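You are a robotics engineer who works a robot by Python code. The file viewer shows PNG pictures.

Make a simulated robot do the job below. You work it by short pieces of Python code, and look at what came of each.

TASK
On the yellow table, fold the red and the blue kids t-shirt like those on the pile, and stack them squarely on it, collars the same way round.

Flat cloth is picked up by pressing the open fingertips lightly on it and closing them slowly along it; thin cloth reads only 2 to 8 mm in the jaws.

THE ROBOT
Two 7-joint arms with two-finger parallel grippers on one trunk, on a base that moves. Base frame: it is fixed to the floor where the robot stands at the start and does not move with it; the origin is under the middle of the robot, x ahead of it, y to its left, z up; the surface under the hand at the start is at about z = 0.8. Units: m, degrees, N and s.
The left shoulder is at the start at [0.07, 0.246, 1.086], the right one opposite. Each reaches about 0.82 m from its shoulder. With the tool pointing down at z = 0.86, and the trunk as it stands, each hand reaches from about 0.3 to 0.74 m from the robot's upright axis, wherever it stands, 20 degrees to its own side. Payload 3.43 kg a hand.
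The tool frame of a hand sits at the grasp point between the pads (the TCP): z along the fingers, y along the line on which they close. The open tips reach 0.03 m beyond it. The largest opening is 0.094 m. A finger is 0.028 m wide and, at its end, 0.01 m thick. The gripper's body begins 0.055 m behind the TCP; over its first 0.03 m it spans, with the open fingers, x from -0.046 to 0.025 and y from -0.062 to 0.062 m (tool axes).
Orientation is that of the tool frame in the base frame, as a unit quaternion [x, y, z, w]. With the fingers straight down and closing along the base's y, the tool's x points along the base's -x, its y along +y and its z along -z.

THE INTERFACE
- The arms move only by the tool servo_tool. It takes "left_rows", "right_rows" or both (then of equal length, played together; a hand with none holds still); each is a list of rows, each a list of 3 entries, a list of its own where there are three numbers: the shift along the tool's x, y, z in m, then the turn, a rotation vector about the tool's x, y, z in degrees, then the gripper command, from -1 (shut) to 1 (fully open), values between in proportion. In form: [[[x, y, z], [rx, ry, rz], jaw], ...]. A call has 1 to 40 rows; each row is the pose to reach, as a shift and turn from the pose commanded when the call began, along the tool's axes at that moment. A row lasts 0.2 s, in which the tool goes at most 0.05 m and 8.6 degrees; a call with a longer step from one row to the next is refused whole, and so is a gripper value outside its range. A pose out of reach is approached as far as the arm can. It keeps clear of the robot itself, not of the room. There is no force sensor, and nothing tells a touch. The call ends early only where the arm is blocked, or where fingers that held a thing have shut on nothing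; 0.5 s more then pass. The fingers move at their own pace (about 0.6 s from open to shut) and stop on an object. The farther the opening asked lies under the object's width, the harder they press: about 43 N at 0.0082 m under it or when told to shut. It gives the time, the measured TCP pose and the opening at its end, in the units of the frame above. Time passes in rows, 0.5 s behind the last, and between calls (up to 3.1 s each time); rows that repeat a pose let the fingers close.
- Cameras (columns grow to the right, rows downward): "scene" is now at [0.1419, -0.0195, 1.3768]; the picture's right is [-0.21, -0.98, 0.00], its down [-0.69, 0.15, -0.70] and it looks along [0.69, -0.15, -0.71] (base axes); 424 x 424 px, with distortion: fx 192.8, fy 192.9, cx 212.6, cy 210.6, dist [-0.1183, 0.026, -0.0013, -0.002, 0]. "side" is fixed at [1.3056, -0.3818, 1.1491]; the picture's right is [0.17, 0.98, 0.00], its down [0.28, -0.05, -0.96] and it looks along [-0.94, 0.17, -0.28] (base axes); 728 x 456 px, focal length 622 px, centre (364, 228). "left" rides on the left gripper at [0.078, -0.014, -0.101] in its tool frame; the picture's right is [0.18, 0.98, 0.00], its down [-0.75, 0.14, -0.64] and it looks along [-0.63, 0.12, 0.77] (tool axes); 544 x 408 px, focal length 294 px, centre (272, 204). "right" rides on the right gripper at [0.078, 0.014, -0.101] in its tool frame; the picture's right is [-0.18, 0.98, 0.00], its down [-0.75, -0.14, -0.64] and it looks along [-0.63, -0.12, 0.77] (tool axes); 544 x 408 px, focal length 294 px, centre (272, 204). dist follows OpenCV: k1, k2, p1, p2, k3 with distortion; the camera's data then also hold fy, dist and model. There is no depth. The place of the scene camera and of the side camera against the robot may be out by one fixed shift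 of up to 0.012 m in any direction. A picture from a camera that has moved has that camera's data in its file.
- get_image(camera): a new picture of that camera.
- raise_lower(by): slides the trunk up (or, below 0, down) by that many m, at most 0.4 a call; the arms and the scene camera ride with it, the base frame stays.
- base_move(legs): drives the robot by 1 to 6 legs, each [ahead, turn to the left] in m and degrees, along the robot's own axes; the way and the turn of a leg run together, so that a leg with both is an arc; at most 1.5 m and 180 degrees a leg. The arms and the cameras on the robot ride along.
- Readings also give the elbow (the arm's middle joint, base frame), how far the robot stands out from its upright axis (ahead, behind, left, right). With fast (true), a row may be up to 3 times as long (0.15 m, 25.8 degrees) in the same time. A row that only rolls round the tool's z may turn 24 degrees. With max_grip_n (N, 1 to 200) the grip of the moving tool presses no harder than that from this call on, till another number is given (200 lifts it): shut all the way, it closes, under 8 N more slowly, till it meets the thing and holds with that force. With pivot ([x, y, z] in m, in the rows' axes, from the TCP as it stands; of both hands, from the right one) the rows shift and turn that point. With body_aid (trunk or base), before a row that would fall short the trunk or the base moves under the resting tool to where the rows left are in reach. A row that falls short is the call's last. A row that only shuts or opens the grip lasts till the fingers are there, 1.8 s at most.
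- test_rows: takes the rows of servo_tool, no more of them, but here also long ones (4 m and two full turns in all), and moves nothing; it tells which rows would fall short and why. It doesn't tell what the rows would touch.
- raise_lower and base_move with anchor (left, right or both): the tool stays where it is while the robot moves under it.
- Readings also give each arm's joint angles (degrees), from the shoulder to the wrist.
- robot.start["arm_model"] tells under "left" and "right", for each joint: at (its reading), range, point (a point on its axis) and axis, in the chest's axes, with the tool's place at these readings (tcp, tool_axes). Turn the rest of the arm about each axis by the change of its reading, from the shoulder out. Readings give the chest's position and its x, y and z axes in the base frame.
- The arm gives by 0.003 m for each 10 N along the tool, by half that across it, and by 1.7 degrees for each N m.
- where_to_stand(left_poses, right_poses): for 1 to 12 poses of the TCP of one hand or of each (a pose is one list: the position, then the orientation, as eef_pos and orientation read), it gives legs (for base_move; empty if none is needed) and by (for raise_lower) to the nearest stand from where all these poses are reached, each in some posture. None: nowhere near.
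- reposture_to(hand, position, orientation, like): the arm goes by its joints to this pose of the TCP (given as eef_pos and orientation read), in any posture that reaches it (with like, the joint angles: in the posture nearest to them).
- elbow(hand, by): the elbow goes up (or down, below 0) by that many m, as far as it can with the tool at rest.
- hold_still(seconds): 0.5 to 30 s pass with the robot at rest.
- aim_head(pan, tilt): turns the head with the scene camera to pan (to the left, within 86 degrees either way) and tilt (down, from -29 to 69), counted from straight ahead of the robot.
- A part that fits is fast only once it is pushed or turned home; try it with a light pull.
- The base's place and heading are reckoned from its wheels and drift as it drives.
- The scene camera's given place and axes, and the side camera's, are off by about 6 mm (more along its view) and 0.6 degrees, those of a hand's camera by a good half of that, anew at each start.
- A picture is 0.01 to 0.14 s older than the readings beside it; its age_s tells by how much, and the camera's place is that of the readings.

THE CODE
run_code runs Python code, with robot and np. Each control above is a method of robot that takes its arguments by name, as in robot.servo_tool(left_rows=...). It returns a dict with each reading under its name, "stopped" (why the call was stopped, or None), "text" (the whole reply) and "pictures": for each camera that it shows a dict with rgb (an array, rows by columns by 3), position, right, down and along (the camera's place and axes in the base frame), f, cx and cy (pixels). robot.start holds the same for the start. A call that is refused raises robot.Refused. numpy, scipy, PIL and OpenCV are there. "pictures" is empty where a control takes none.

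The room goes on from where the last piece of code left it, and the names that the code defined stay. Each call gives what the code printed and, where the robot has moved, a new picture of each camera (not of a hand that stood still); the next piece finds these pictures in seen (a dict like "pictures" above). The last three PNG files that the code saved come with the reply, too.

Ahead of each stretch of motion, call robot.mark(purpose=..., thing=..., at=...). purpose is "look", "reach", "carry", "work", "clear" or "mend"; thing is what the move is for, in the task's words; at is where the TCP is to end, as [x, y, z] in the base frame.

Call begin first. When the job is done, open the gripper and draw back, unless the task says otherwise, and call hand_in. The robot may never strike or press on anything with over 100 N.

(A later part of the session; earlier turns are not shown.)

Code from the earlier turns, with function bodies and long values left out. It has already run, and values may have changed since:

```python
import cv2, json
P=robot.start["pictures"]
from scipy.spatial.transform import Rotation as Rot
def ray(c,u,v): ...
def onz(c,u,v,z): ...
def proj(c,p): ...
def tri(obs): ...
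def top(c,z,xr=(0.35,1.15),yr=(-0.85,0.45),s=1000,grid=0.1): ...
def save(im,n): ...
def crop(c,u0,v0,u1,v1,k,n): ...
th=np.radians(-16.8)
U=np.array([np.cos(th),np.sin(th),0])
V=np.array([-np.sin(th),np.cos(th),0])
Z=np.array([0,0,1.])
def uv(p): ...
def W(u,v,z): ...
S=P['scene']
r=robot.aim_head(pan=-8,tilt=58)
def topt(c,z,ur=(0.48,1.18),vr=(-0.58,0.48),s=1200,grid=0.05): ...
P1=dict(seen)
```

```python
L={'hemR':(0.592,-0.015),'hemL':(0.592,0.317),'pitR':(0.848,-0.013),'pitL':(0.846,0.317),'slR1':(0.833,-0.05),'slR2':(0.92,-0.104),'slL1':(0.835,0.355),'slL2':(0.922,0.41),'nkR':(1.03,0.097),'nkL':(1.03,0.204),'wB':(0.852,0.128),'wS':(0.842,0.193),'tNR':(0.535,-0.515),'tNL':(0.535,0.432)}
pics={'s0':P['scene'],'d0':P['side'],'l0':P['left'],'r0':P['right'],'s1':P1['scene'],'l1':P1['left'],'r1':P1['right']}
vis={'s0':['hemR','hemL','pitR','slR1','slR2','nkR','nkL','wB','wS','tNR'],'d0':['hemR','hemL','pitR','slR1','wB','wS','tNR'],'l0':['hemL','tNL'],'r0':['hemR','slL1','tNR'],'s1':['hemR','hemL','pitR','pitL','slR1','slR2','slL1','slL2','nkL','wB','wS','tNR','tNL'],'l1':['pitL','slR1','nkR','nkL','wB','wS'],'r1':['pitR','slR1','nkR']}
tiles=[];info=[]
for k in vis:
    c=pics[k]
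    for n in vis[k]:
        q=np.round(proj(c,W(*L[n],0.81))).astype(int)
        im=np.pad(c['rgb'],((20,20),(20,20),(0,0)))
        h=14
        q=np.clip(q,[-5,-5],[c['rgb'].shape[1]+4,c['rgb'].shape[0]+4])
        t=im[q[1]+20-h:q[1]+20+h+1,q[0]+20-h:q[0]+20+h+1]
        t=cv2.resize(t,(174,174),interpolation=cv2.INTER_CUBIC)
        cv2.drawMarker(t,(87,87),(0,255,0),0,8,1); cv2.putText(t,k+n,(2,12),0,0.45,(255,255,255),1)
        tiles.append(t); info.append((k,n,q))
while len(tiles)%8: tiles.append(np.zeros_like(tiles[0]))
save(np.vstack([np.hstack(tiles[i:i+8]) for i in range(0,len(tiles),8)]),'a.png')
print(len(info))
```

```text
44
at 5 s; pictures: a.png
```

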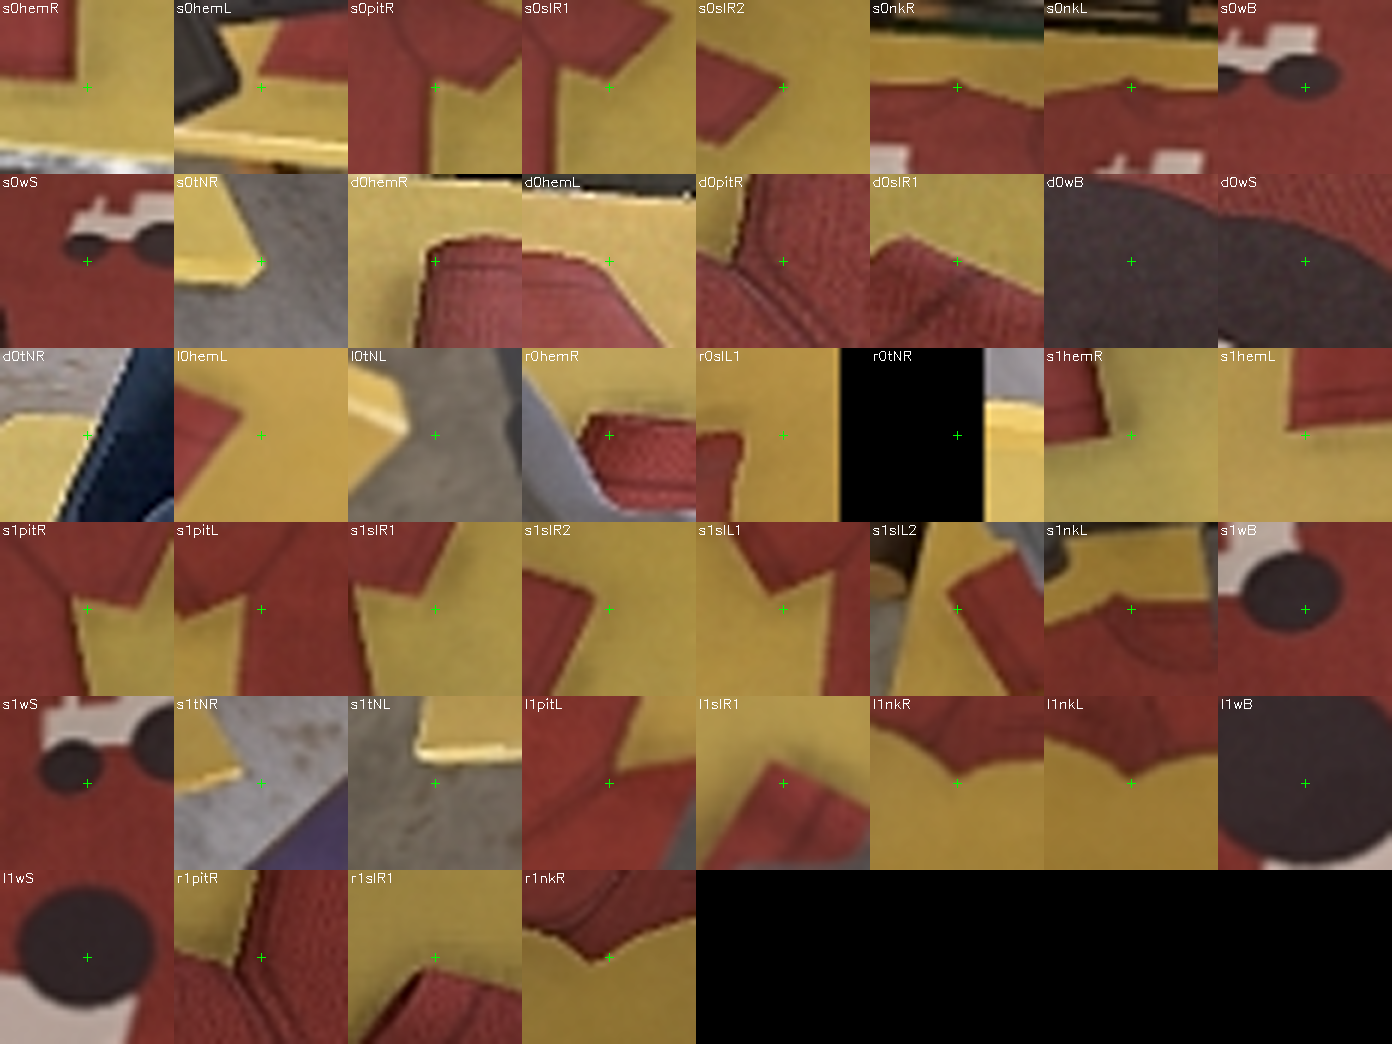

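```python
from scipy.optimize import least_squares
M=[(76,80),(258,76),(433,66),(607,79),(784,80),(957,79),(1131,77),(1305,77),(86,246),(265,264),(428,243),(603,263),(738,264),(909,236),'c','c',(8,414),(245,413),(409,430),(588,413),(743,432),None,(1110,434),(1287,430),(73,595),(247,594),(419,598),(596,595),(776,595),(946,592),(1119,594),(1291,592),(71,767),(243,772),(417,750),(614,772),(772,760),(957,781),(1131,781),'c',(85,946),(235,968),(423,967),(594,964)]
obs=[]
from scipy import ndimage as ndi
for i,((k,n,q),m) in enumerate(zip(info,M)):
    if m is None: continue
    if m=='c':
        im=pics[k]['rgb'].astype(int); mk=(im[...,0]<95)&(im[...,0]-im[...,2]<25)
        lab,_=ndi.label(ndi.binary_opening(mk,iterations=2)); l=lab[q[1],q[0]]; yy,xx=np.nonzero(lab==l); p=np.array([xx.mean(),yy.mean()]); print(k,n,p,len(xx))
    else:
        p=q+(np.array(m)-[174*(i%8)+86.5,174*(i//8)+86.5])/6
    obs.append((k,n,p+0.5))
names=list(L)
def adj(c,x):
    Rm=np.stack([c['right'],c['down'],c['along']],1)
    R2=Rm@Rot.from_rotvec(x[:3]).as_matrix()
    d=dict(c); d['right'],d['down'],d['along']=R2.T; d['position']=c['position']+Rm@x[3:6]; return d
ci={'s':0,'d':1,'l':2,'r':3}
def res(x):
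    C=x[:24].reshape(4,6); od=x[24:27]; zc=x[27]; zt=x[28]; pts=x[29:].reshape(-1,2); out=[]
    for k,n,p in obs:
        c=adj(pics[k],C[ci[k[0]]]); X=W(*pts[names.index(n)],zt if n[0]=='t' else zc)
        if k[1]=='0' and k[0]!='d':
            X=Rot.from_rotvec([0,0,od[2]]).apply(X)+[od[0],od[1],0]
        out+=list((proj(c,X)-p)/(1.2 if k[0]=='d' else 0.5))
    for j in range(4):
        out+=list(C[j,:3]/np.radians(0.5 if j<2 else 0.3))+list(C[j,3:]/(0.007 if j<2 else 0.0025))
    out+=list(od/[0.003,0.003,0.004]); out.append((zc-zt-0.005)/0.004)
    return np.array(out)
x0=np.r_[np.zeros(27),0.81,0.805,np.array([L[n] for n in names]).ravel()]
s=least_squares(res,x0,x_scale=0.01,loss='soft_l1')
cov=np.linalg.inv(s.jac.T@s.jac)
print(np.round(s.x[:24].reshape(4,6)*[57.3,57.3,57.3,1000,1000,1000],2),s.x[24:29],np.sqrt(np.diag(cov))[27:29],np.sqrt(np.mean(s.fun**2)))
for n,p in zip(names,s.x[29:].reshape(-1,2)): print(n,np.round(p,4))
CAL={k:s.x[:24].reshape(4,6)[i] for k,i in dict(scene=0,side=1,left=2,right=3).items()}
def cam(k,src=None):
    c=adj((src or seen)[k],CAL[k]); c['cx']=c['cx']-0.5; c['cy']=c['cy']-0.5; return c
```

```text
d0 wB [552.73096708 436.56944444] 1944
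d0 wS [624.57579787 435.53590426] 752
l1 wB [233.67097532 151.11985899] 851
[[-0.07  0.13 -0.37  4.56  4.67 -4.08]
 [-0.25 -0.15 -0.91  4.49  1.78  5.22]
 [-0.05  0.03 -0.09 -0.13  2.18  3.38]
 [ 0.11 -0.04  0.1  -0.34 -0.18 -2.02]] [ 0.00162068 -0.00224523 -0.00785134  0.80725745  0.80114867] [0.00429284 0.00481041] 0.630018751960357
hemR [ 0.5866 -0.0128]
hemL [0.5865 0.3196]
pitR [ 0.8501 -0.0149]
pitL [0.8481 0.3206]
slR1 [ 0.8341 -0.0506]
slR2 [ 0.9247 -0.105 ]
slL1 [0.8343 0.3559]
slL2 [0.9238 0.4138]
nkR [1.036  0.0984]
nkL [1.035  0.2071]
wB [0.8557 0.1294]
wS [0.845  0.1942]
tNR [ 0.5375 -0.5296]
tNL [0.5408 0.4391]
at 5 s; pictures: none, as the robot has not moved
```

```python
AM=robot.start['arm_model']; ST=dict(r)
def upd(r):
    global ST
    for k,v in r.items():
        if k not in('pictures',): ST[k]=v
def fk(h,q,full=False):
    m=AM[h]; R=np.eye(3); t=np.zeros(3); pts=[]
    for i in range(7):
        p=np.array(m['point'][i]); a=np.array(m['axis'][i]); a=a/np.linalg.norm(a)
        pts.append(R@p+t)
        Ri=Rot.from_rotvec(a*np.radians(q[i]-m['at'][i])).as_matrix()
        t=t+R@(p-Ri@p); R=R@Ri
    P_=R@np.array(m['tcp'])+t; Rt=R@np.array(m['tool_axes']).T
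    return (P_,Rt,pts) if full else (P_,Rt)
def chest(): return np.array(ST['chest position']),np.array(ST['chest axes']).T
RT=np.stack([U,V,Z],1)
R0=RT@np.diag([-1,1,-1.])
def ori(yaw=0,fwd=0,left=0):
    "fingers down, yawed; then fingertips leaned toward +u by fwd and toward +v by left (deg)"
    return Rot.from_rotvec(-V*np.radians(fwd))*Rot.from_rotvec(U*np.radians(left))*Rot.from_rotvec(Z*np.radians(yaw))*Rot.from_matrix(R0)
def ik(h,p,R,n=40,seed=0,dz=0,q0=None):
    c,A=chest(); pc=A.T@(p-c-[0,0,dz]); Rc=A.T@R.as_matrix(); rg=np.array(AM[h]['range']); rs=np.random.RandomState(seed); out=[]
    def f(q):
        a,b=fk(h,q); return np.r_[(a-pc)*10,Rot.from_matrix(b@Rc.T).as_rotvec()]
    for i in range(n):
        s=least_squares(f,np.clip(q0,rg[:,0]+.1,rg[:,1]-.1) if q0 is not None and i==0 else rs.uniform(rg[:,0],rg[:,1]),bounds=(rg[:,0],rg[:,1]),max_nfev=60)
        if s.cost<1e-6: out.append((s.x,uv(A@fk(h,s.x,True)[2][3]+c+[0,0,dz])))
    return out
CMD={h:[np.array(ST[h+'_eef_pos']),Rot.from_quat(ST[h+'_orientation']),1.0] for h in('left','right')}
def rel(h,p,R,j):
    p0,Rr,_=CMD[h]
    return [list(map(float,Rr.inv().apply(p-p0))),list(map(float,np.degrees((Rr.inv()*R).as_rotvec()))),float(j)]
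for h in('left','right'):
    c,A=chest(); a,b=fk(h,ST[h+'_joint angles']); print(h,uv(A@a+c),uv(ST[h+'_eef_pos']))
print('chest',uv(chest()[0]))
for h,v in(('left',0.26),('right',0.045)):
    for yaw in(-90,0,90):
        t=robot.test_rows(**{h+'_rows':[rel(h,W(0.995,v,0.90),ori(yaw),1),rel(h,W(0.995,v,0.832),ori(yaw),1)]})
        print(h,yaw,t['text'])
```

```text
left [0.6831 0.1577 1.1187] [0.6833 0.1578 1.1184]
right [ 0.7618 -0.2365  1.081 ] [ 0.7618 -0.2362  1.0807]
chest [0.3283 0.1001 1.0861]
left -90 left hand would fall short: row 1, 2 (row 1: joint 7 at its end (1 is at the shoulder); short by 0.287 m and 67.0 degrees; another posture of the arm reaches the last pose; with body_aid the robot looks for a place from which the rows are in reach)
left 0 left hand would fall short: row 1, 2 (row 1: joint 7 at its end (1 is at the shoulder); short by 0.057 m and 0.0 degrees; another posture of the arm reaches the last pose; with body_aid the robot looks for a place from which the rows are in reach)
left 90 every row is in reach
right -90 every row is in reach
right 0 every row is in reach
right 90 every row is in reach
at 5 s; pictures: scene, side
```

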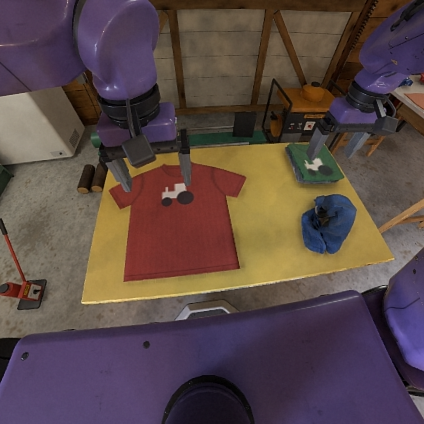

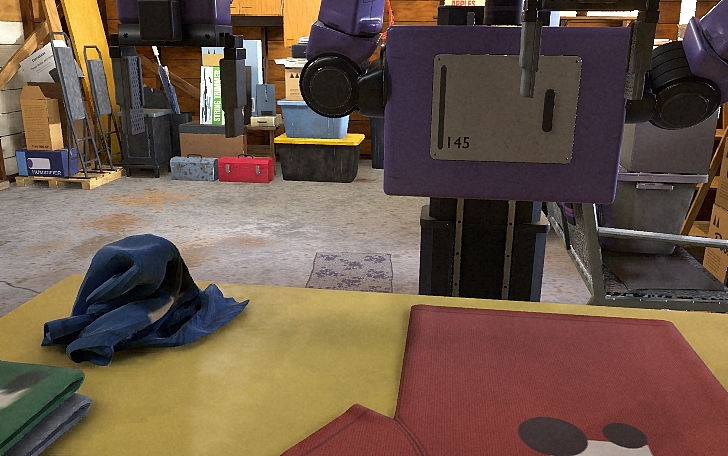

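```python
np.set_printoptions(suppress=True,linewidth=150,precision=4)
for h,pp,yaw in(('left',(0.995,0.26,0.832),-90),('left',(0.62,0.22,0.86),-90),('right',(0.995,0.045,0.832),90),('right',(0.62,0.0,0.86),90)):
    print(h,pp,yaw)
    o=ik(h,W(*pp),ori(yaw),n=24)
    o.sort(key=lambda a:(np.sign(a[0][5]),a[1][2]))
    for q,e in o: print('  ',np.round(q),e)
```

```text
left (0.995, 0.26, 0.832) -90
   [ 90.  11.  72.  38. -47. -95. -36.] [0.6851 0.3764 1.078 ]
   [ 93.  10.  65.  38. -41. -92. -38.] [0.6856 0.373  1.0867]
   [ 97.   7.  52.  38. -30. -87. -42.] [0.6858 0.3642 1.1012]
   [ 98.   7.  48.  38. -26. -86. -43.] [0.6858 0.361  1.1051]
   [105. -11.  -4.  38.  30. -78. -62.] [0.6791 0.2971 1.1295]
   [105. -10.  -2.  38.  27. -78. -61.] [0.6795 0.2995 1.1297]
   [  67.  -21. -147.   38.  -81.  121.   46.] [0.66   0.2618 0.9994]
   [94.  9. 61. 38. 89. 90. 88.] [0.6857 0.3707 1.0913]
   [95.  8. 57. 38. 93. 89. 88.] [0.6858 0.368  1.0959]
   [96.  8. 52. 38. 98. 88. 87.] [0.6858 0.3648 1.1005]
   [103.  -0.  25.  38. 131.  80.  83.] [0.6841 0.3356 1.1237]
left (0.62, 0.22, 0.86) -90
   [  57.   48.  111.  142.  -60. -131.   45.] [0.5795 0.5457 0.9792]
   [  77.   51.   93.  142.  -63. -113.   38.] [0.5946 0.5547 1.0412]
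   [  84.   51.   87.  142.  -64. -107.   35.] [0.5984 0.5548 1.0647]
   [  91.   50.   81.  142.  -64. -102.   33.] [0.6009 0.5534 1.085 ]
   [107.  47.  67. 142. -65. -89.  29.] [0.604  0.5438 1.1373]
   [107.  47.  67. 142. -65. -89.  29.] [0.604  0.5437 1.138 ]
   [124.  40.  53. 142. -64. -74.  22.] [0.6002 0.5188 1.2019]
   [ 47.  45. 120. 142.  12. 143. 119.] [0.5667 0.5336 0.9424]
   [ 91.  50.  81. 142.  52. 102. 150.] [0.601  0.5534 1.0858]
   [107.  47.  67. 142.  63.  89. 156.] [0.604  0.5432 1.1396]
   [107.  47.  67. 142.  63.  89. 156.] [0.604  0.5431 1.1402]
   [124.  40.  53. 142.  76.  73. 161.] [0.6    0.5182 1.2032]
   [138.  30.  42. 142.  90.  57. 164.] [0.586  0.4758 1.2649]
   [148.  19.  36. 142. 106.  43. 161.] [0.5646 0.4252 1.31  ]
right (0.995, 0.045, 0.832) 90
right (0.62, 0.0, 0.86) 90
   [  62.   45.  106.  141.  -60. -128.   48.] [ 0.6037 -0.3297  0.9882]
   [  77.   47.   93.  141.  -63. -114.   42.] [ 0.6159 -0.3356  1.0384]
   [ 97.  46.  76. 141. -65. -96.  35.] [ 0.6242 -0.3308  1.1077]
   [118.  39.  59. 141. -64. -77.  28.] [ 0.6213 -0.3071  1.1859]
   [144.  19.  40. 141. -54. -46.  10.] [ 0.5832 -0.2213  1.2999]
   [158.   1.  33. 141. -25. -27. -22.] [ 0.531 -0.131  1.346]
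   [170. -18.  31. 141.  32. -26. -72.] [ 0.4726 -0.0424  1.3487]
   [ 40.  38. 124. 141.  -6. 159. 106.] [ 0.5728 -0.3022  0.9114]
   [120.  38.  57. 141.  74.  76. 164.] [ 0.6204 -0.3039  1.1928]
   [138.  25.  44. 141.  93.  54. 167.] [ 0.5972 -0.2486  1.2745]
   [141.  23.  42. 141.  97.  50. 167.] [ 0.5911 -0.2364  1.2867]
   [154.   7.  35. 141. 125.  32. 155.] [ 0.5498 -0.1619  1.3356]
   [156.   4.  34. 141. 132.  30. 151.] [ 0.5411 -0.1474  1.3411]
   [ 169.  -17.   31.  141. -164.   26.   97.] [ 0.4755 -0.0465  1.3495]
at 5 s; pictures: none, as the robot has not moved
```

```python
from scipy.interpolate import PchipInterpolator
from scipy.spatial.transform import Slerp, RotationSpline
def jaw(w): return float(np.clip(w/0.094*2-1,-1,1))
def status(r,hs=('left','right')):
    upd(r)
    print('t',r.get('time_s'),'stopped',r.get('stopped'),'chest',uv(r['chest position']),'head',r['robot x, y, heading'][2])
    for h in hs:
        e=np.degrees((CMD[h][1].inv()*Rot.from_quat(r[h+'_orientation'])).magnitude())
        print(' ',h,uv(r[h+'_eef_pos']),'cmd',uv(CMD[h][0]),'dang %.1f'%e,'w',r[h+'_width'],r[h+'_joint angles'],'elb',uv(r[h+'_elbow']))
def sync(h):
    CMD[h][0]=np.array(ST[h+'_eef_pos']); CMD[h][1]=Rot.from_quat(ST[h+'_orientation'])
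def plan(paths,vmax=0.04,amax=7.5,nmin=1):
    "paths: {hand:[(uvz,R or None,width or None),...]} same count; smooth rows through them"
    K=len(next(iter(paths.values()))); D={}
    seg=np.zeros(K)
    for h,wp in paths.items():
        ps=[CMD[h][0]];Rs=[CMD[h][1]];js=[CMD[h][2]]
        for w in wp:
            ps.append(W(*w[0]) if w[0] is not None else ps[-1]); Rs.append(w[1] if len(w)>1 and w[1] is not None else Rs[-1]); js.append(jaw(w[2]) if len(w)>2 and w[2] is not None else js[-1])
        D[h]=(np.array(ps),Rot.concatenate(Rs),np.array(js))
        for i in range(K):
            vm=vmax[i] if np.ndim(vmax) else vmax
            seg[i]=max(seg[i],np.linalg.norm(ps[i+1]-ps[i])/vm,np.degrees((Rs[i].inv()*Rs[i+1]).magnitude())/amax,0.5)
    T=np.r_[0,np.cumsum(seg)]; n=max(nmin,int(np.ceil(T[-1])))
    while True:
        ts=np.linspace(0,T[-1],n+1); out={}; ok=True
        for h,(ps,Rs,js) in D.items():
            pi=PchipInterpolator(T,ps@RT)(ts)@RT.T; Ri=Slerp(T,Rs)(np.clip(ts,0,T[-1])); ji=np.interp(ts,T,js)
            if np.linalg.norm(np.diff(pi,axis=0),axis=1).max()>0.049 or np.degrees((Ri[:-1].inv()*Ri[1:]).magnitude()).max()>8.4: ok=False
            out[h]=[(pi[i],Ri[i],ji[i]) for i in range(1,n+1)]
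        if ok: return out
        n+=1
def test(pl):
    n=len(next(iter(pl.values()))); idx=np.unique(np.round(np.linspace(0,n-1,min(n,40))).astype(int))
    t=robot.test_rows(**{h+'_rows':[rel(h,*pl[h][i]) for i in idx] for h in pl}); print(n,'rows:',t['text']); return t['text'].startswith('every row')
def run(pl,**kw):
    n=len(next(iter(pl.values())))
    for a in range(0,n,40):
        r=robot.servo_tool(**{h+'_rows':[rel(h,*x) for x in pl[h][a:a+40]] for h in pl},**kw)
        for h in pl: CMD[h]=list(pl[h][min(n,a+40)-1])
        if r['stopped'] or 'short' in r['text']:
            print(r['text']); break
    status(r); return r
def go(paths,vmax=0.04,amax=7.5,nmin=1,**kw):
    pl=plan(paths,vmax,amax,nmin)
    if not test(pl): raise RuntimeError('not reachable')
    return run(pl,**kw)
def repost(h,p,R,like):
    r=robot.reposture_to(hand=h,position=list(map(float,W(*p))),orientation=list(map(float,R.as_quat())),like=list(map(float,like)))
    CMD[h][0]=W(*p); CMD[h][1]=R; status(r); return r
robot.mark(purpose="reach",thing="red kids t-shirt",at=list(W(0.978,0.273,0.835)))
repost('left',(0.96,0.273,0.95),ori(-90),[95,12,68,55,-45,-92,-30])
go({'right':[((0.96,0.033,0.95),ori(90),0.05)]})
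```

```text
t 9.4 stopped None chest [0.3285 0.1002 1.086 ] head -16.2
  left [0.9603 0.2732 0.9497] cmd [0.96  0.273 0.95 ] dang 0.2 w 0.094 [108.8, 21.0, 64.2, 59.3, -33.9, -100.8, -26.8] elb [0.6633 0.429  1.164 ]
  right [ 0.762  -0.2361  1.0808] cmd [ 0.7618 -0.2362  1.0807] dang 0.2 w 0.094 [169.7, -15.4, -26.0, 108.4, 43.2, -82.5, -7.5] elb [ 0.4767 -0.0807  1.359 ]
12 rows: every row is in reach
t 12.3 stopped None chest [0.3281 0.1003 1.0863] head -16.2
  left [0.9601 0.2733 0.9501] cmd [0.96  0.273 0.95 ] dang 0.3 w 0.094 [108.9, 21.1, 64.2, 59.4, -33.9, -100.7, -26.8] elb [0.6633 0.429  1.165 ]
  right [0.9593 0.0334 0.9489] cmd [0.96  0.033 0.95 ] dang 0.4 w 0.05 [123.5, -13.8, 10.7, 50.8, 22.8, -85.2, -46.9] elb [ 0.6494 -0.0682  1.216 ]
at 12 s; pictures: scene, right, left, side
```

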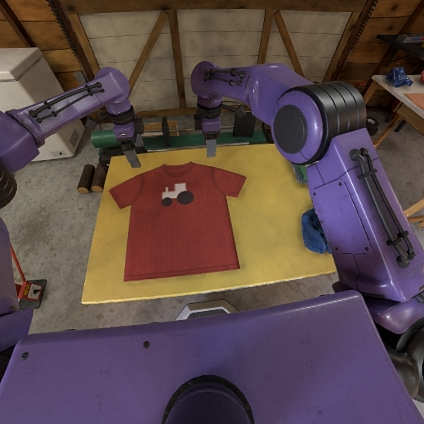

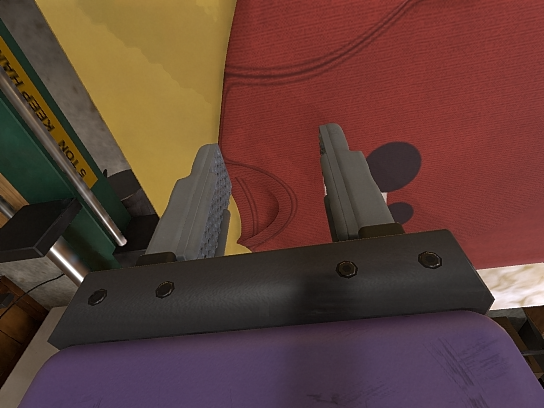

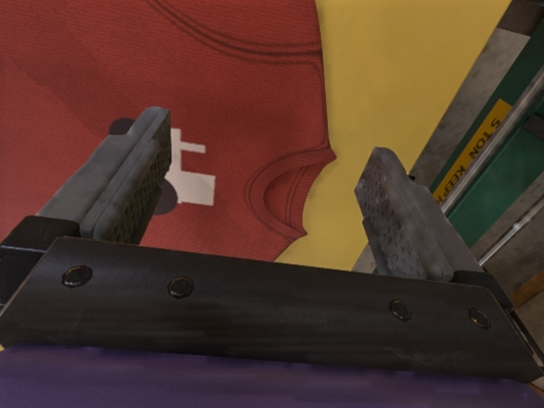

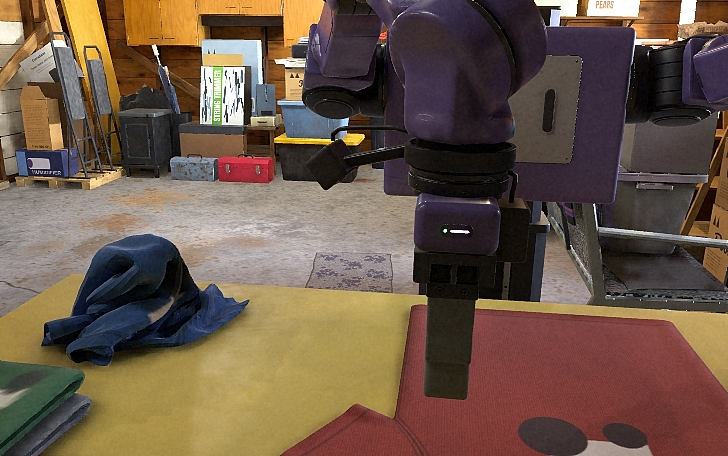

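```python
cl,cr=cam('left'),cam('right')
for z in(0.807,):
    save(np.vstack([topt(c,z,(0.80,1.06),(-0.04,0.36),2200) for c in(cl,cr)]),'a.png')
print(tri([(cl,307,235),(cr,220.5,157)]),uv(tri([(cl,307,235),(cr,220.5,157)])[0]))
p,e=tri([(cl,337,157),(cr,237,243)]);print(uv(p),e)
```

```text
(array([ 1.0144, -0.2073,  0.7959]), [0.007, 0.007]) [1.0311 0.0948 0.7959]
[1.0368 0.2108 0.8024] [0.0003, 0.0003]
at 12 s; pictures: a.png
```

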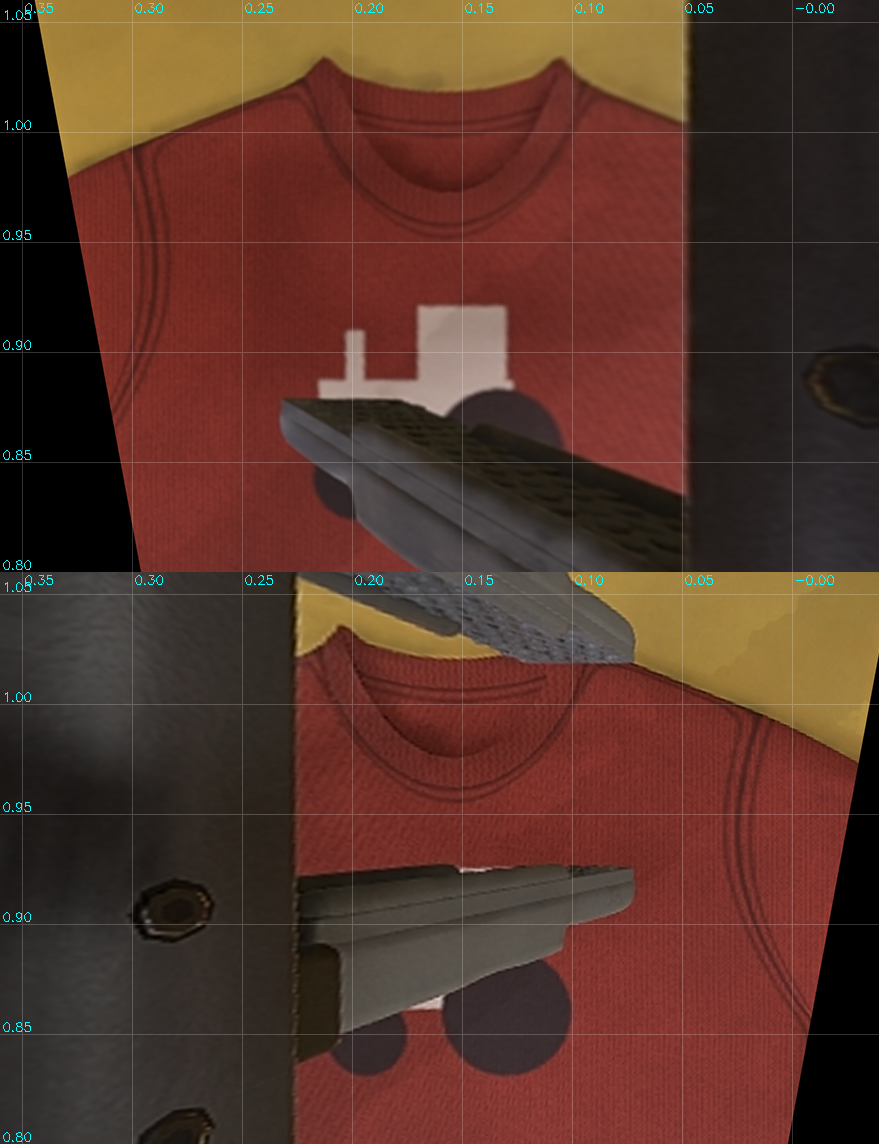

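```python
pl=plan({'left':[((0.984,0.276,0.87),None,0.05),((0.984,0.276,0.84),),((0.984,0.276,0.831),)],
         'right':[((0.984,0.036,0.87),None,0.05),((0.984,0.036,0.84),),((0.984,0.036,0.831),)]},vmax=[0.035,0.02,0.005])
if test(pl): r=run(pl)
```

```text
6 rows: every row is in reach
t 13.8 stopped None chest [0.3273 0.1003 1.087 ] head -16.2
  left [0.9835 0.2757 0.8325] cmd [0.984 0.276 0.831] dang 0.2 w 0.05 [94.9, 15.1, 63.0, 46.9, -42.1, -89.3, -36.6] elb [0.6815 0.4    1.098 ]
  right [0.9833 0.036  0.8331] cmd [0.984 0.036 0.831] dang 0.3 w 0.05 [102.7, -15.2, 7.1, 34.1, 18.8, -80.7, -48.5] elb [ 0.6781 -0.0627  1.119 ]
at 14 s; pictures: scene, right, left, side
```

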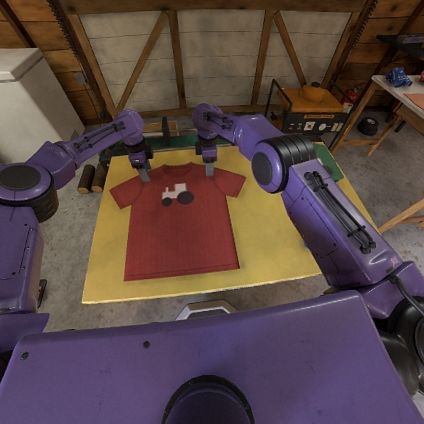

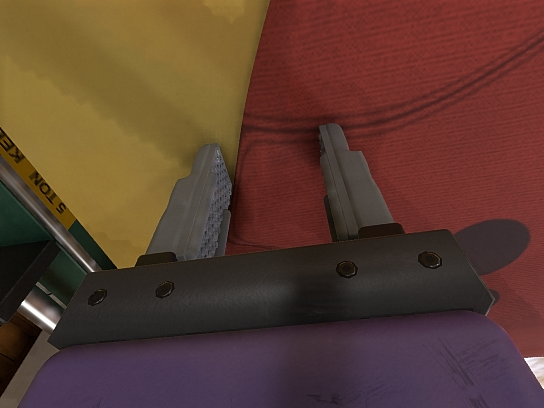

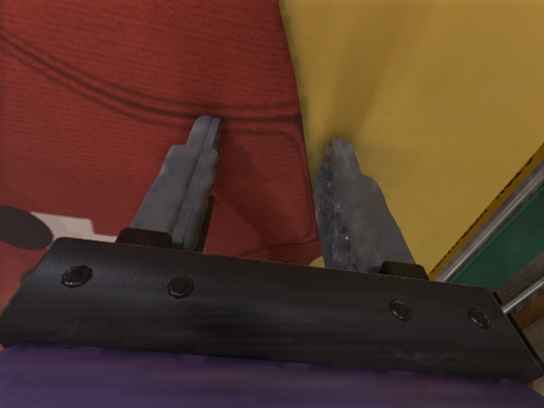

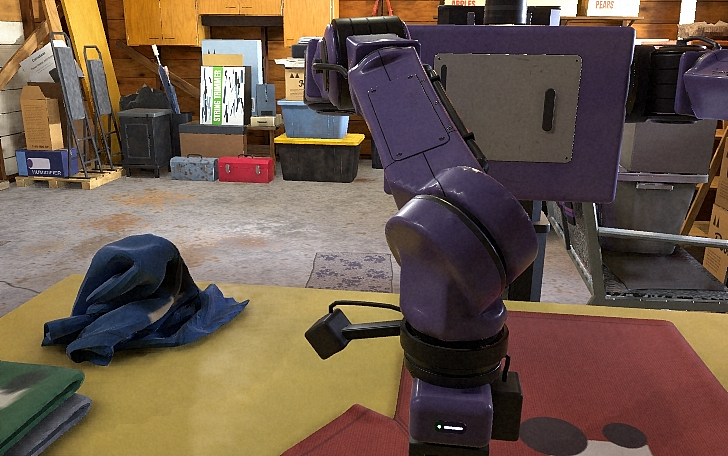

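```python
def pinch(hs,step=0.007,hold=2,**kw):
    w0={h:(CMD[h][2]+1)/2*0.094 for h in hs}; n=int(np.ceil(max(w0.values())/step))
    pl={h:[(CMD[h][0],CMD[h][1],jaw(w) if w>0.009 else -1.0) for w in np.linspace(w0[h],0,n+1)[1:]]+[(CMD[h][0],CMD[h][1],-1.0)]*(hold-1) for h in hs}
    return run(pl,**kw)
robot.mark(purpose="work",thing="red kids t-shirt",at=list(W(0.984,0.156,0.90)))
pinch(['left','right'])
save(np.hstack([robot.get_image(camera=k)['pictures'][k]['rgb'] for k in('left','right')]),'a.png')
go({'left':[((0.984,0.276,0.90),)],'right':[((0.984,0.036,0.90),)]},vmax=0.02)
```

```text
t 21.0 stopped None chest [0.3268 0.1004 1.0868] head -16.2
  left [0.9833 0.2759 0.8328] cmd [0.984 0.276 0.831] dang 0.3 w 0.0037 [94.9, 15.2, 63.0, 47.0, -42.0, -89.1, -36.9] elb [0.6812 0.401  1.098 ]
  right [0.9829 0.036  0.8331] cmd [0.984 0.036 0.831] dang 0.2 w 0.0041 [102.4, -15.0, 7.4, 33.7, 19.0, -81.1, -48.6] elb [ 0.6783 -0.0637  1.118 ]
4 rows: every row is in reach
t 22.4 stopped None chest [0.3284 0.1003 1.0868] head -16.2
  left [0.9839 0.2763 0.8999] cmd [0.984 0.276 0.9  ] dang 0.3 w 0.0037 [102.2, 16.3, 62.7, 49.4, -36.1, -96.1, -33.5] elb [0.6766 0.4059 1.134 ]
  right [0.9836 0.0362 0.8993] cmd [0.984 0.036 0.9  ] dang 0.3 w 0.0041 [110.6, -14.3, 9.7, 36.8, 21.2, -87.3, -46.0] elb [ 0.6716 -0.0657  1.158 ]
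at 23 s; pictures: scene, right, left, side, a.png
```

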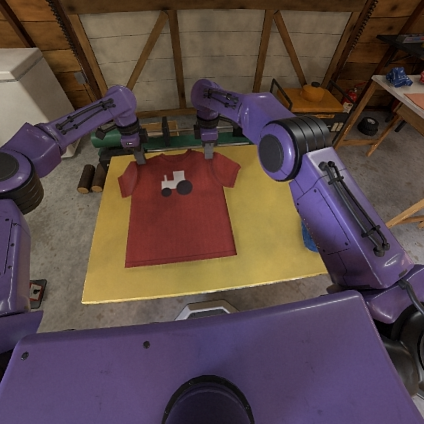

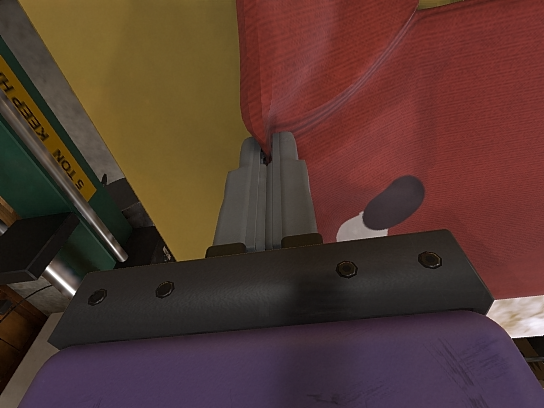

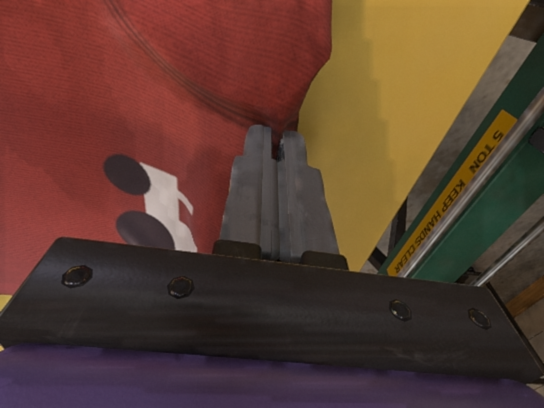

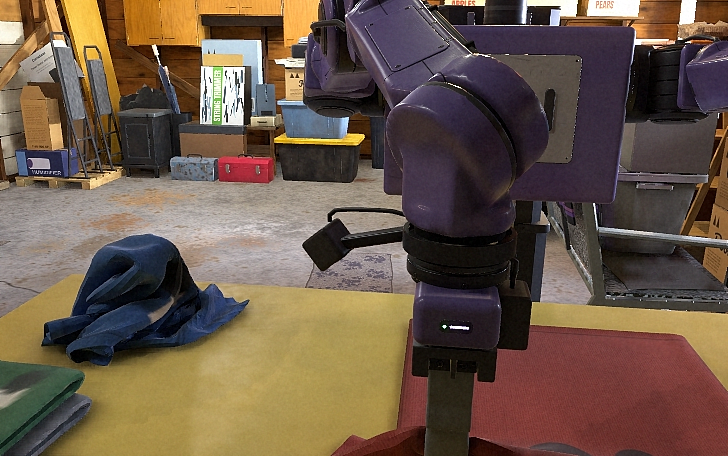

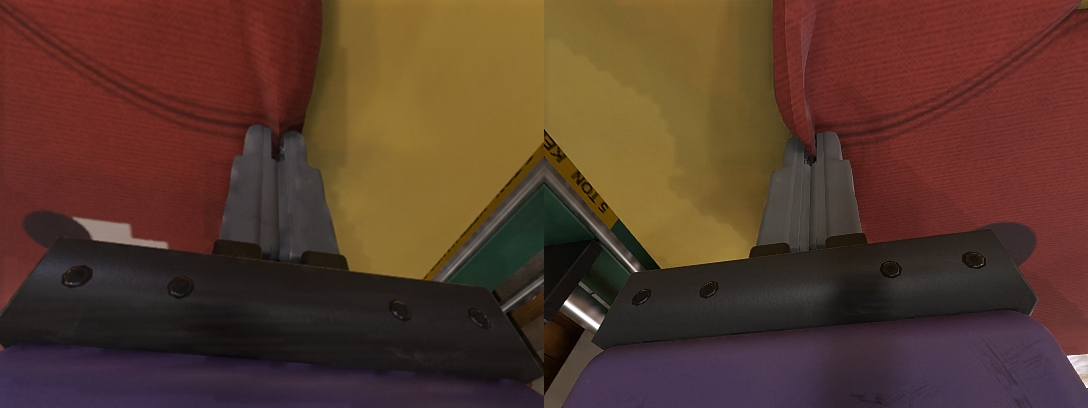

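```python
def both(u,vc,z,hw,fwd=0,w=None,yaw=90):
    return {'left':((u,vc+hw,z),ori(-yaw,fwd),w),'right':((u,vc-hw,z),ori(yaw,fwd),w)}
def seq(*a): return {h:[x[h] for x in a] for h in a[0]}
robot.mark(purpose="work",thing="red kids t-shirt",at=list(W(1.04,0.10,1.23)))
go(seq(both(0.99,0.14,1.05,0.12,20),both(1.01,0.11,1.19,0.12,42),both(1.04,0.10,1.235,0.12,55)),vmax=0.03)
```

```text
12 rows: every row is in reach
t 25.7 stopped None chest [0.3286 0.1004 1.0855] head -16.2
  left [1.0404 0.2198 1.2346] cmd [1.04  0.22  1.235] dang 0.1 w 0.0037 [129.8, 17.5, 68.5, 61.6, -71.4, -70.4, -24.0] elb [0.621 0.41  1.259]
  right [ 1.0405 -0.0196  1.2345] cmd [ 1.04  -0.02   1.235] dang 0.3 w 0.0037 [152.9, -10.8, 6.1, 63.6, 1.7, -40.1, -60.7] elb [ 0.5556 -0.0861  1.325 ]
at 26 s; pictures: scene, right, left, side
```

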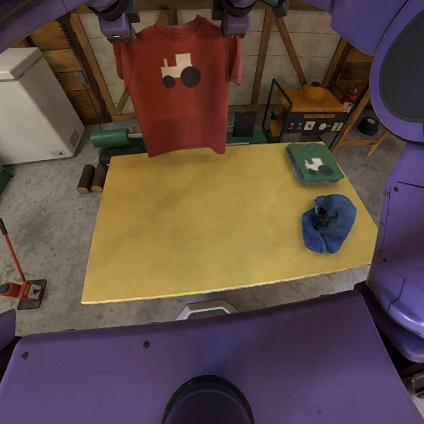

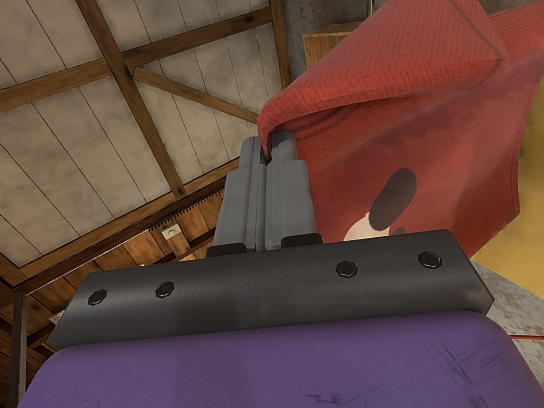

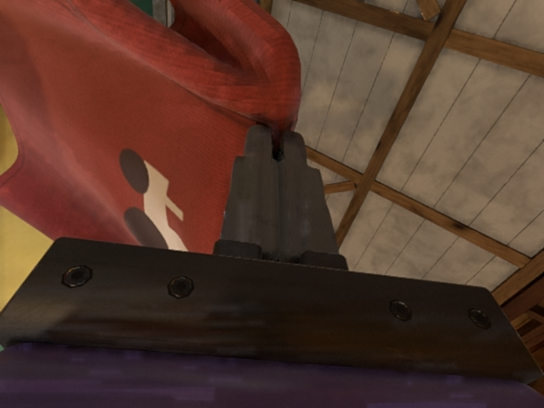

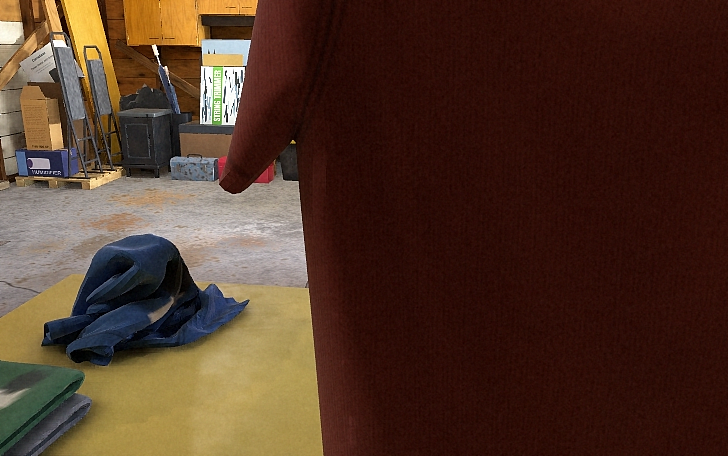

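```python
cs=cam('scene');cr=cam('right');cl=cam('left')
crop(cs,95,0,275,170,6,'a.png')
p,e=tri([(cs,150,157),(cr,519,214)]);print(uv(p),e)
for z in(0.80,0.82,0.84): print(z,uv(onz(cs,150,157,z)),uv(onz(cs,225,153,z)))
for f in (20,35,50):
  for ue in(0.62,0.66):
    print(f,ue,end=' ');test(plan(seq(both(0.95,0.10,1.15,0.12,55),both(0.78,0.10,0.97,0.12,f),both(ue,0.10,0.85,0.12,f))))
```

```text
[1.0381 0.2539 0.8444] [0.0011, 0.0011]
0.8 [1.0878 0.2673 0.8   ] [ 1.072 -0.049  0.8  ]
0.82 [1.0649 0.2608 0.82  ] [ 1.0497 -0.0441  0.82  ]
0.84 [1.042  0.2543 0.84  ] [ 1.0274 -0.0392  0.84  ]
20 0.62 15 rows: left hand would fall short: row 14, 15 (row 14: joint 4 at its end (1 is at the shoulder); short by 0.03 m and 0.0 degrees; the last pose is in reach with the trunk moved by 0.1 m; with body_aid the robot looks for a place from which the rows are in reach)
right hand would fall short: row 14, 15 (row 14: joint 1, 4 at its end (1 is at the shoulder); short by 0.039 m and 0.0 degrees; the last pose is in reach with the trunk moved by 0.1 m; with body_aid the robot looks for a place from which the rows are in reach)
20 0.66 14 rows: left hand would fall short: row 14 (row 14: joint 4 at its end (1 is at the shoulder); short by 0.02 m and 0.0 degrees; the last pose is in reach with the trunk moved by 0.05 m; with body_aid the robot looks for a place from which the rows are in reach)
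right hand would fall short: row 14 (row 14: joint 1, 4 at its end (1 is at the shoulder); short by 0.03 m and 0.0 degrees; the last pose is in reach with the trunk moved by 0.05 m; with body_aid the robot looks for a place from which the rows are in reach)
35 0.62 15 rows: left hand would fall short: row 12, 13, 14, 15 (row 12: joint 4 at its end (1 is at the shoulder); short by 0.011 m and 0.0 degrees; the last pose is in reach with the trunk moved by 0.15 m; with body_aid the robot looks for a place from which the rows are in reach)
right hand would fall short: row 12, 13, 14, 15 (row 12: joint 4 at its end (1 is at the shoulder); short by 0.02 m and 0.0 degrees; the last pose is in reach with the trunk moved by 0.15 m; with body_aid the robot looks for a place from which the rows are in reach)
35 0.66 14 rows: left hand would fall short: row 12, 13, 14 (row 12: joint 4 at its end (1 is at the shoulder); short by 0.01 m and 0.0 degrees; the last pose is in reach with the trunk moved by 0.1 m; with body_aid the robot looks for a place from which the rows are in reach)
right hand would fall short: row 12, 13, 14 (row 12: joint 4 at its end (1 is at the shoulder); short by 0.019 m and 0.0 degrees; the last pose is in reach with the trunk moved by 0.1 m; with body_aid the robot looks for a place from which the rows are in reach)
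50 0.62 15 rows: left hand would fall short: row 11, 12, 13, 14, 15 (row 11: joint 4 at its end (1 is at the shoulder); short by 0.02 m and 0.0 degrees; the last pose is in reach with the trunk moved by 0.1 m; with body_aid the robot looks for a place from which the rows are in reach)
right hand would fall short: row 11, 12, 13, 14, 15 (row 11: joint 4 at its end (1 is at the shoulder); short by 0.028 m and 0.0 degrees; the last pose is in reach with the trunk moved by 0.1 m; with body_aid the robot looks for a place from which the rows are in reach)
50 0.66 14 rows: left hand would fall short: row 11, 12, 13, 14 (row 11: joint 4 at its end (1 is at the shoulder); short by 0.024 m and 0.0 degrees; the last pose is in reach with the trunk moved by 0.1 m; with body_aid the robot looks for a place from which the rows are in reach)
right hand would fall short: row 11, 12, 13, 14 (row 11: joint 4 at its end (1 is at the shoulder); short by 0.033 m and 0.0 degrees; the last pose is in reach with the trunk moved by 0.1 m; with body_aid the robot looks for a place from which the rows are in reach)
at 30 s; pictures: scene, side, a.png
```

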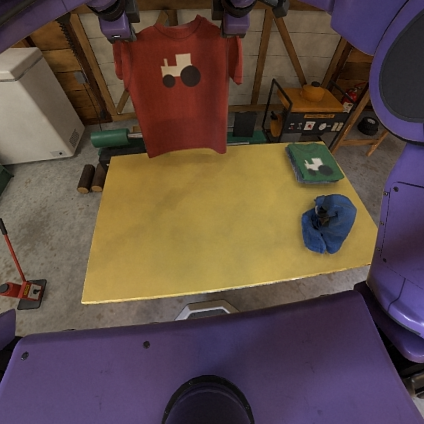

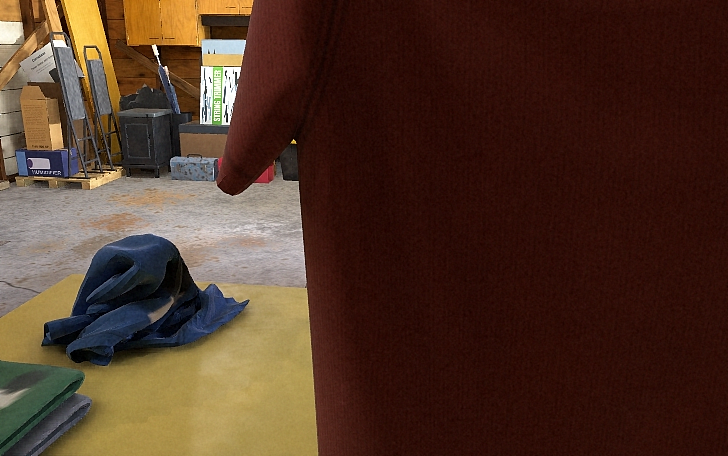

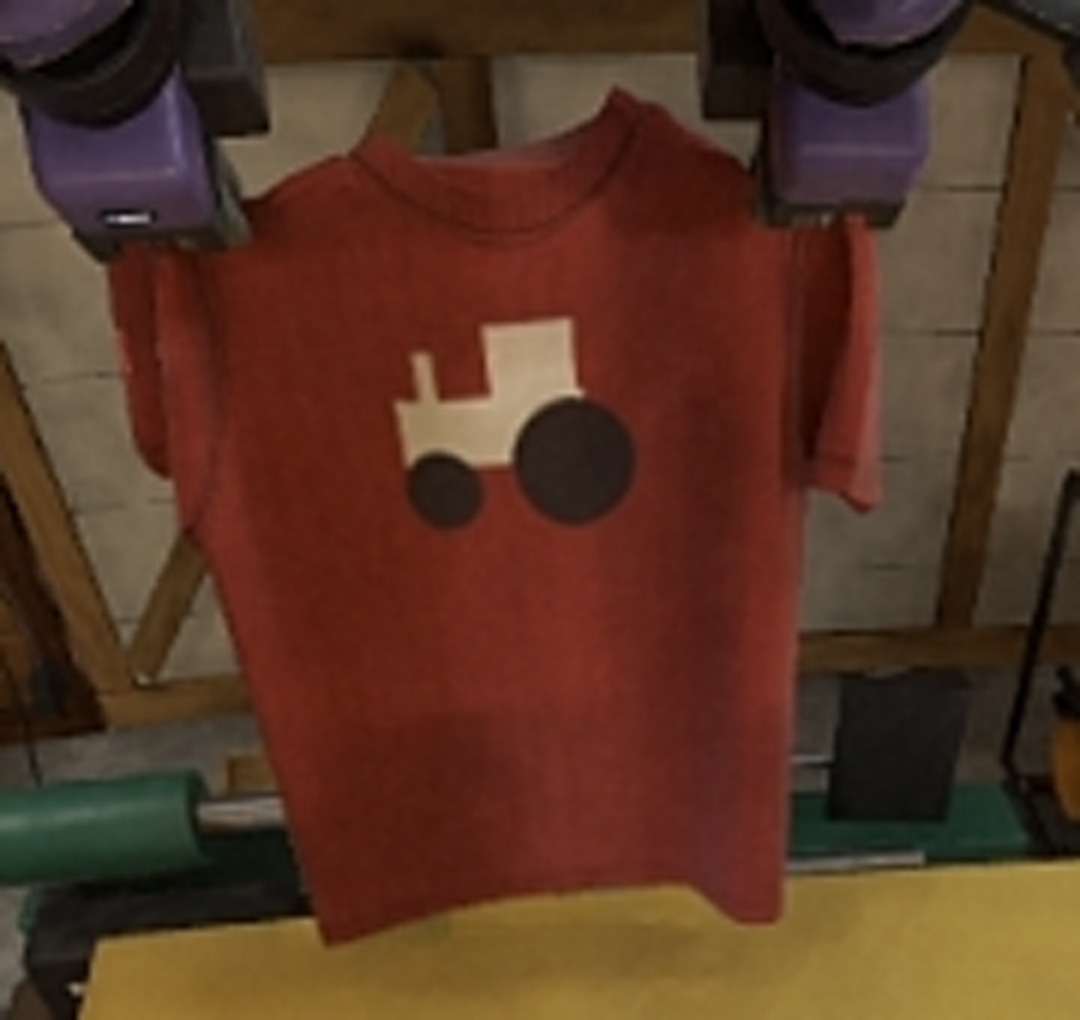

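```python
robot.mark(purpose="work",thing="red kids t-shirt",at=list(W(0.63,0.10,0.845)))
r=robot.raise_lower(by=0.16,anchor='both'); status(r)
for h in CMD: sync(h)
def lay(ue,f): return seq(both(1.045,0.10,1.195,0.12,55),both(0.98,0.10,1.165,0.12,55),both(0.86,0.10,1.06,0.12,50),both(0.74,0.10,0.945,0.12,f),both(ue,0.10,0.85,0.12,f))
for f in (30,40,50):
  for ue in(0.60,0.63):
    print(f,ue,end=' ');test(plan(lay(ue,f)))
```

```text
t 32.6 stopped None chest [0.3286 0.1002 1.1994] head -16.2
  left [1.0405 0.2201 1.234 ] cmd [1.04  0.22  1.235] dang 0.2 w 0.0037 [125.8, 22.6, 61.1, 77.4, -86.3, -59.8, -10.8] elb [0.6275 0.437  1.35  ]
  right [ 1.0404 -0.0197  1.2333] cmd [ 1.04  -0.02   1.235] dang 0.3 w 0.0037 [150.6, -15.7, 2.8, 79.2, -0.9, -18.9, -63.6] elb [ 0.5625 -0.0641  1.427 ]
30 0.6 16 rows: left hand would fall short: row 16 (row 16: joint 4 at its end (1 is at the shoulder); short by 0.019 m and 0.0 degrees; the last pose is in reach with the trunk moved by 0.05 m; with body_aid the robot looks for a place from which the rows are in reach)
right hand would fall short: row 15, 16 (row 15: joint 4 at its end (1 is at the shoulder); short by 0.02 m and 0.0 degrees; the last pose is in reach with the trunk moved by 0.05 m; with body_aid the robot looks for a place from which the rows are in reach)
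30 0.63 15 rows: every row is in reach
40 0.6 16 rows: left hand would fall short: row 16 (row 16: the arm would meet the robot's body; short by 0.031 m and 0.0 degrees; the last pose is in reach with the trunk moved by 0.05 m; with body_aid the robot looks for a place from which the rows are in reach)
right hand would fall short: row 14, 15, 16 (row 14: joint 4 at its end (1 is at the shoulder); short by 0.01 m and 0.0 degrees; the last pose is in reach with the trunk moved by 0.05 m; with body_aid the robot looks for a place from which the rows are in reach)
40 0.63 15 rows: every row is in reach
50 0.6 16 rows: right hand would fall short: row 15, 16 (row 15: the arm would meet the robot's body; short by 0.019 m and 0.0 degrees; another posture of the arm reaches the last pose; with body_aid the robot looks for a place from which the rows are in reach)
50 0.63 15 rows: every row is in reach
at 33 s; pictures: scene, side
```

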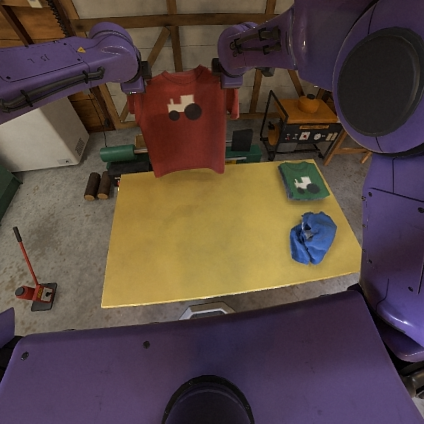

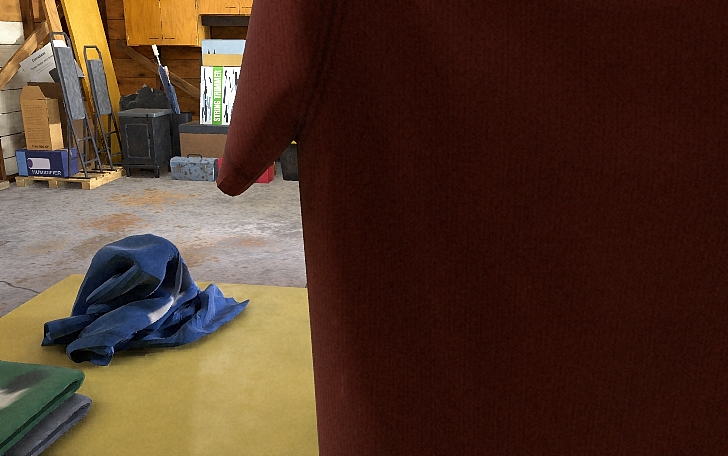

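```python
go(seq(both(1.045,0.10,1.195,0.12,55),both(0.98,0.10,1.168,0.12,55),both(0.87,0.10,1.07,0.12,50),both(0.77,0.10,0.975,0.12,45)),vmax=0.025)
crop(cam('scene'),90,130,310,320,5,'a.png')
```

```text
16 rows: every row is in reach
t 38.4 stopped None chest [0.3283 0.1003 1.2008] head -16.2
  left [0.7696 0.2188 0.9763] cmd [0.77  0.22  0.975] dang 0.3 w 0.0037 [121.2, 31.6, 44.2, 137.0, -117.9, -79.2, 53.3] elb [0.625  0.4833 1.316 ]
  right [ 0.7688 -0.0195  0.9771] cmd [ 0.77  -0.02   0.975] dang 0.3 w 0.0037 [138.5, 12.7, 30.9, 138.4, -121.4, -62.0, 68.2] elb [ 0.6095 -0.192   1.398 ]
at 39 s; pictures: scene, right, left, side, a.png
```

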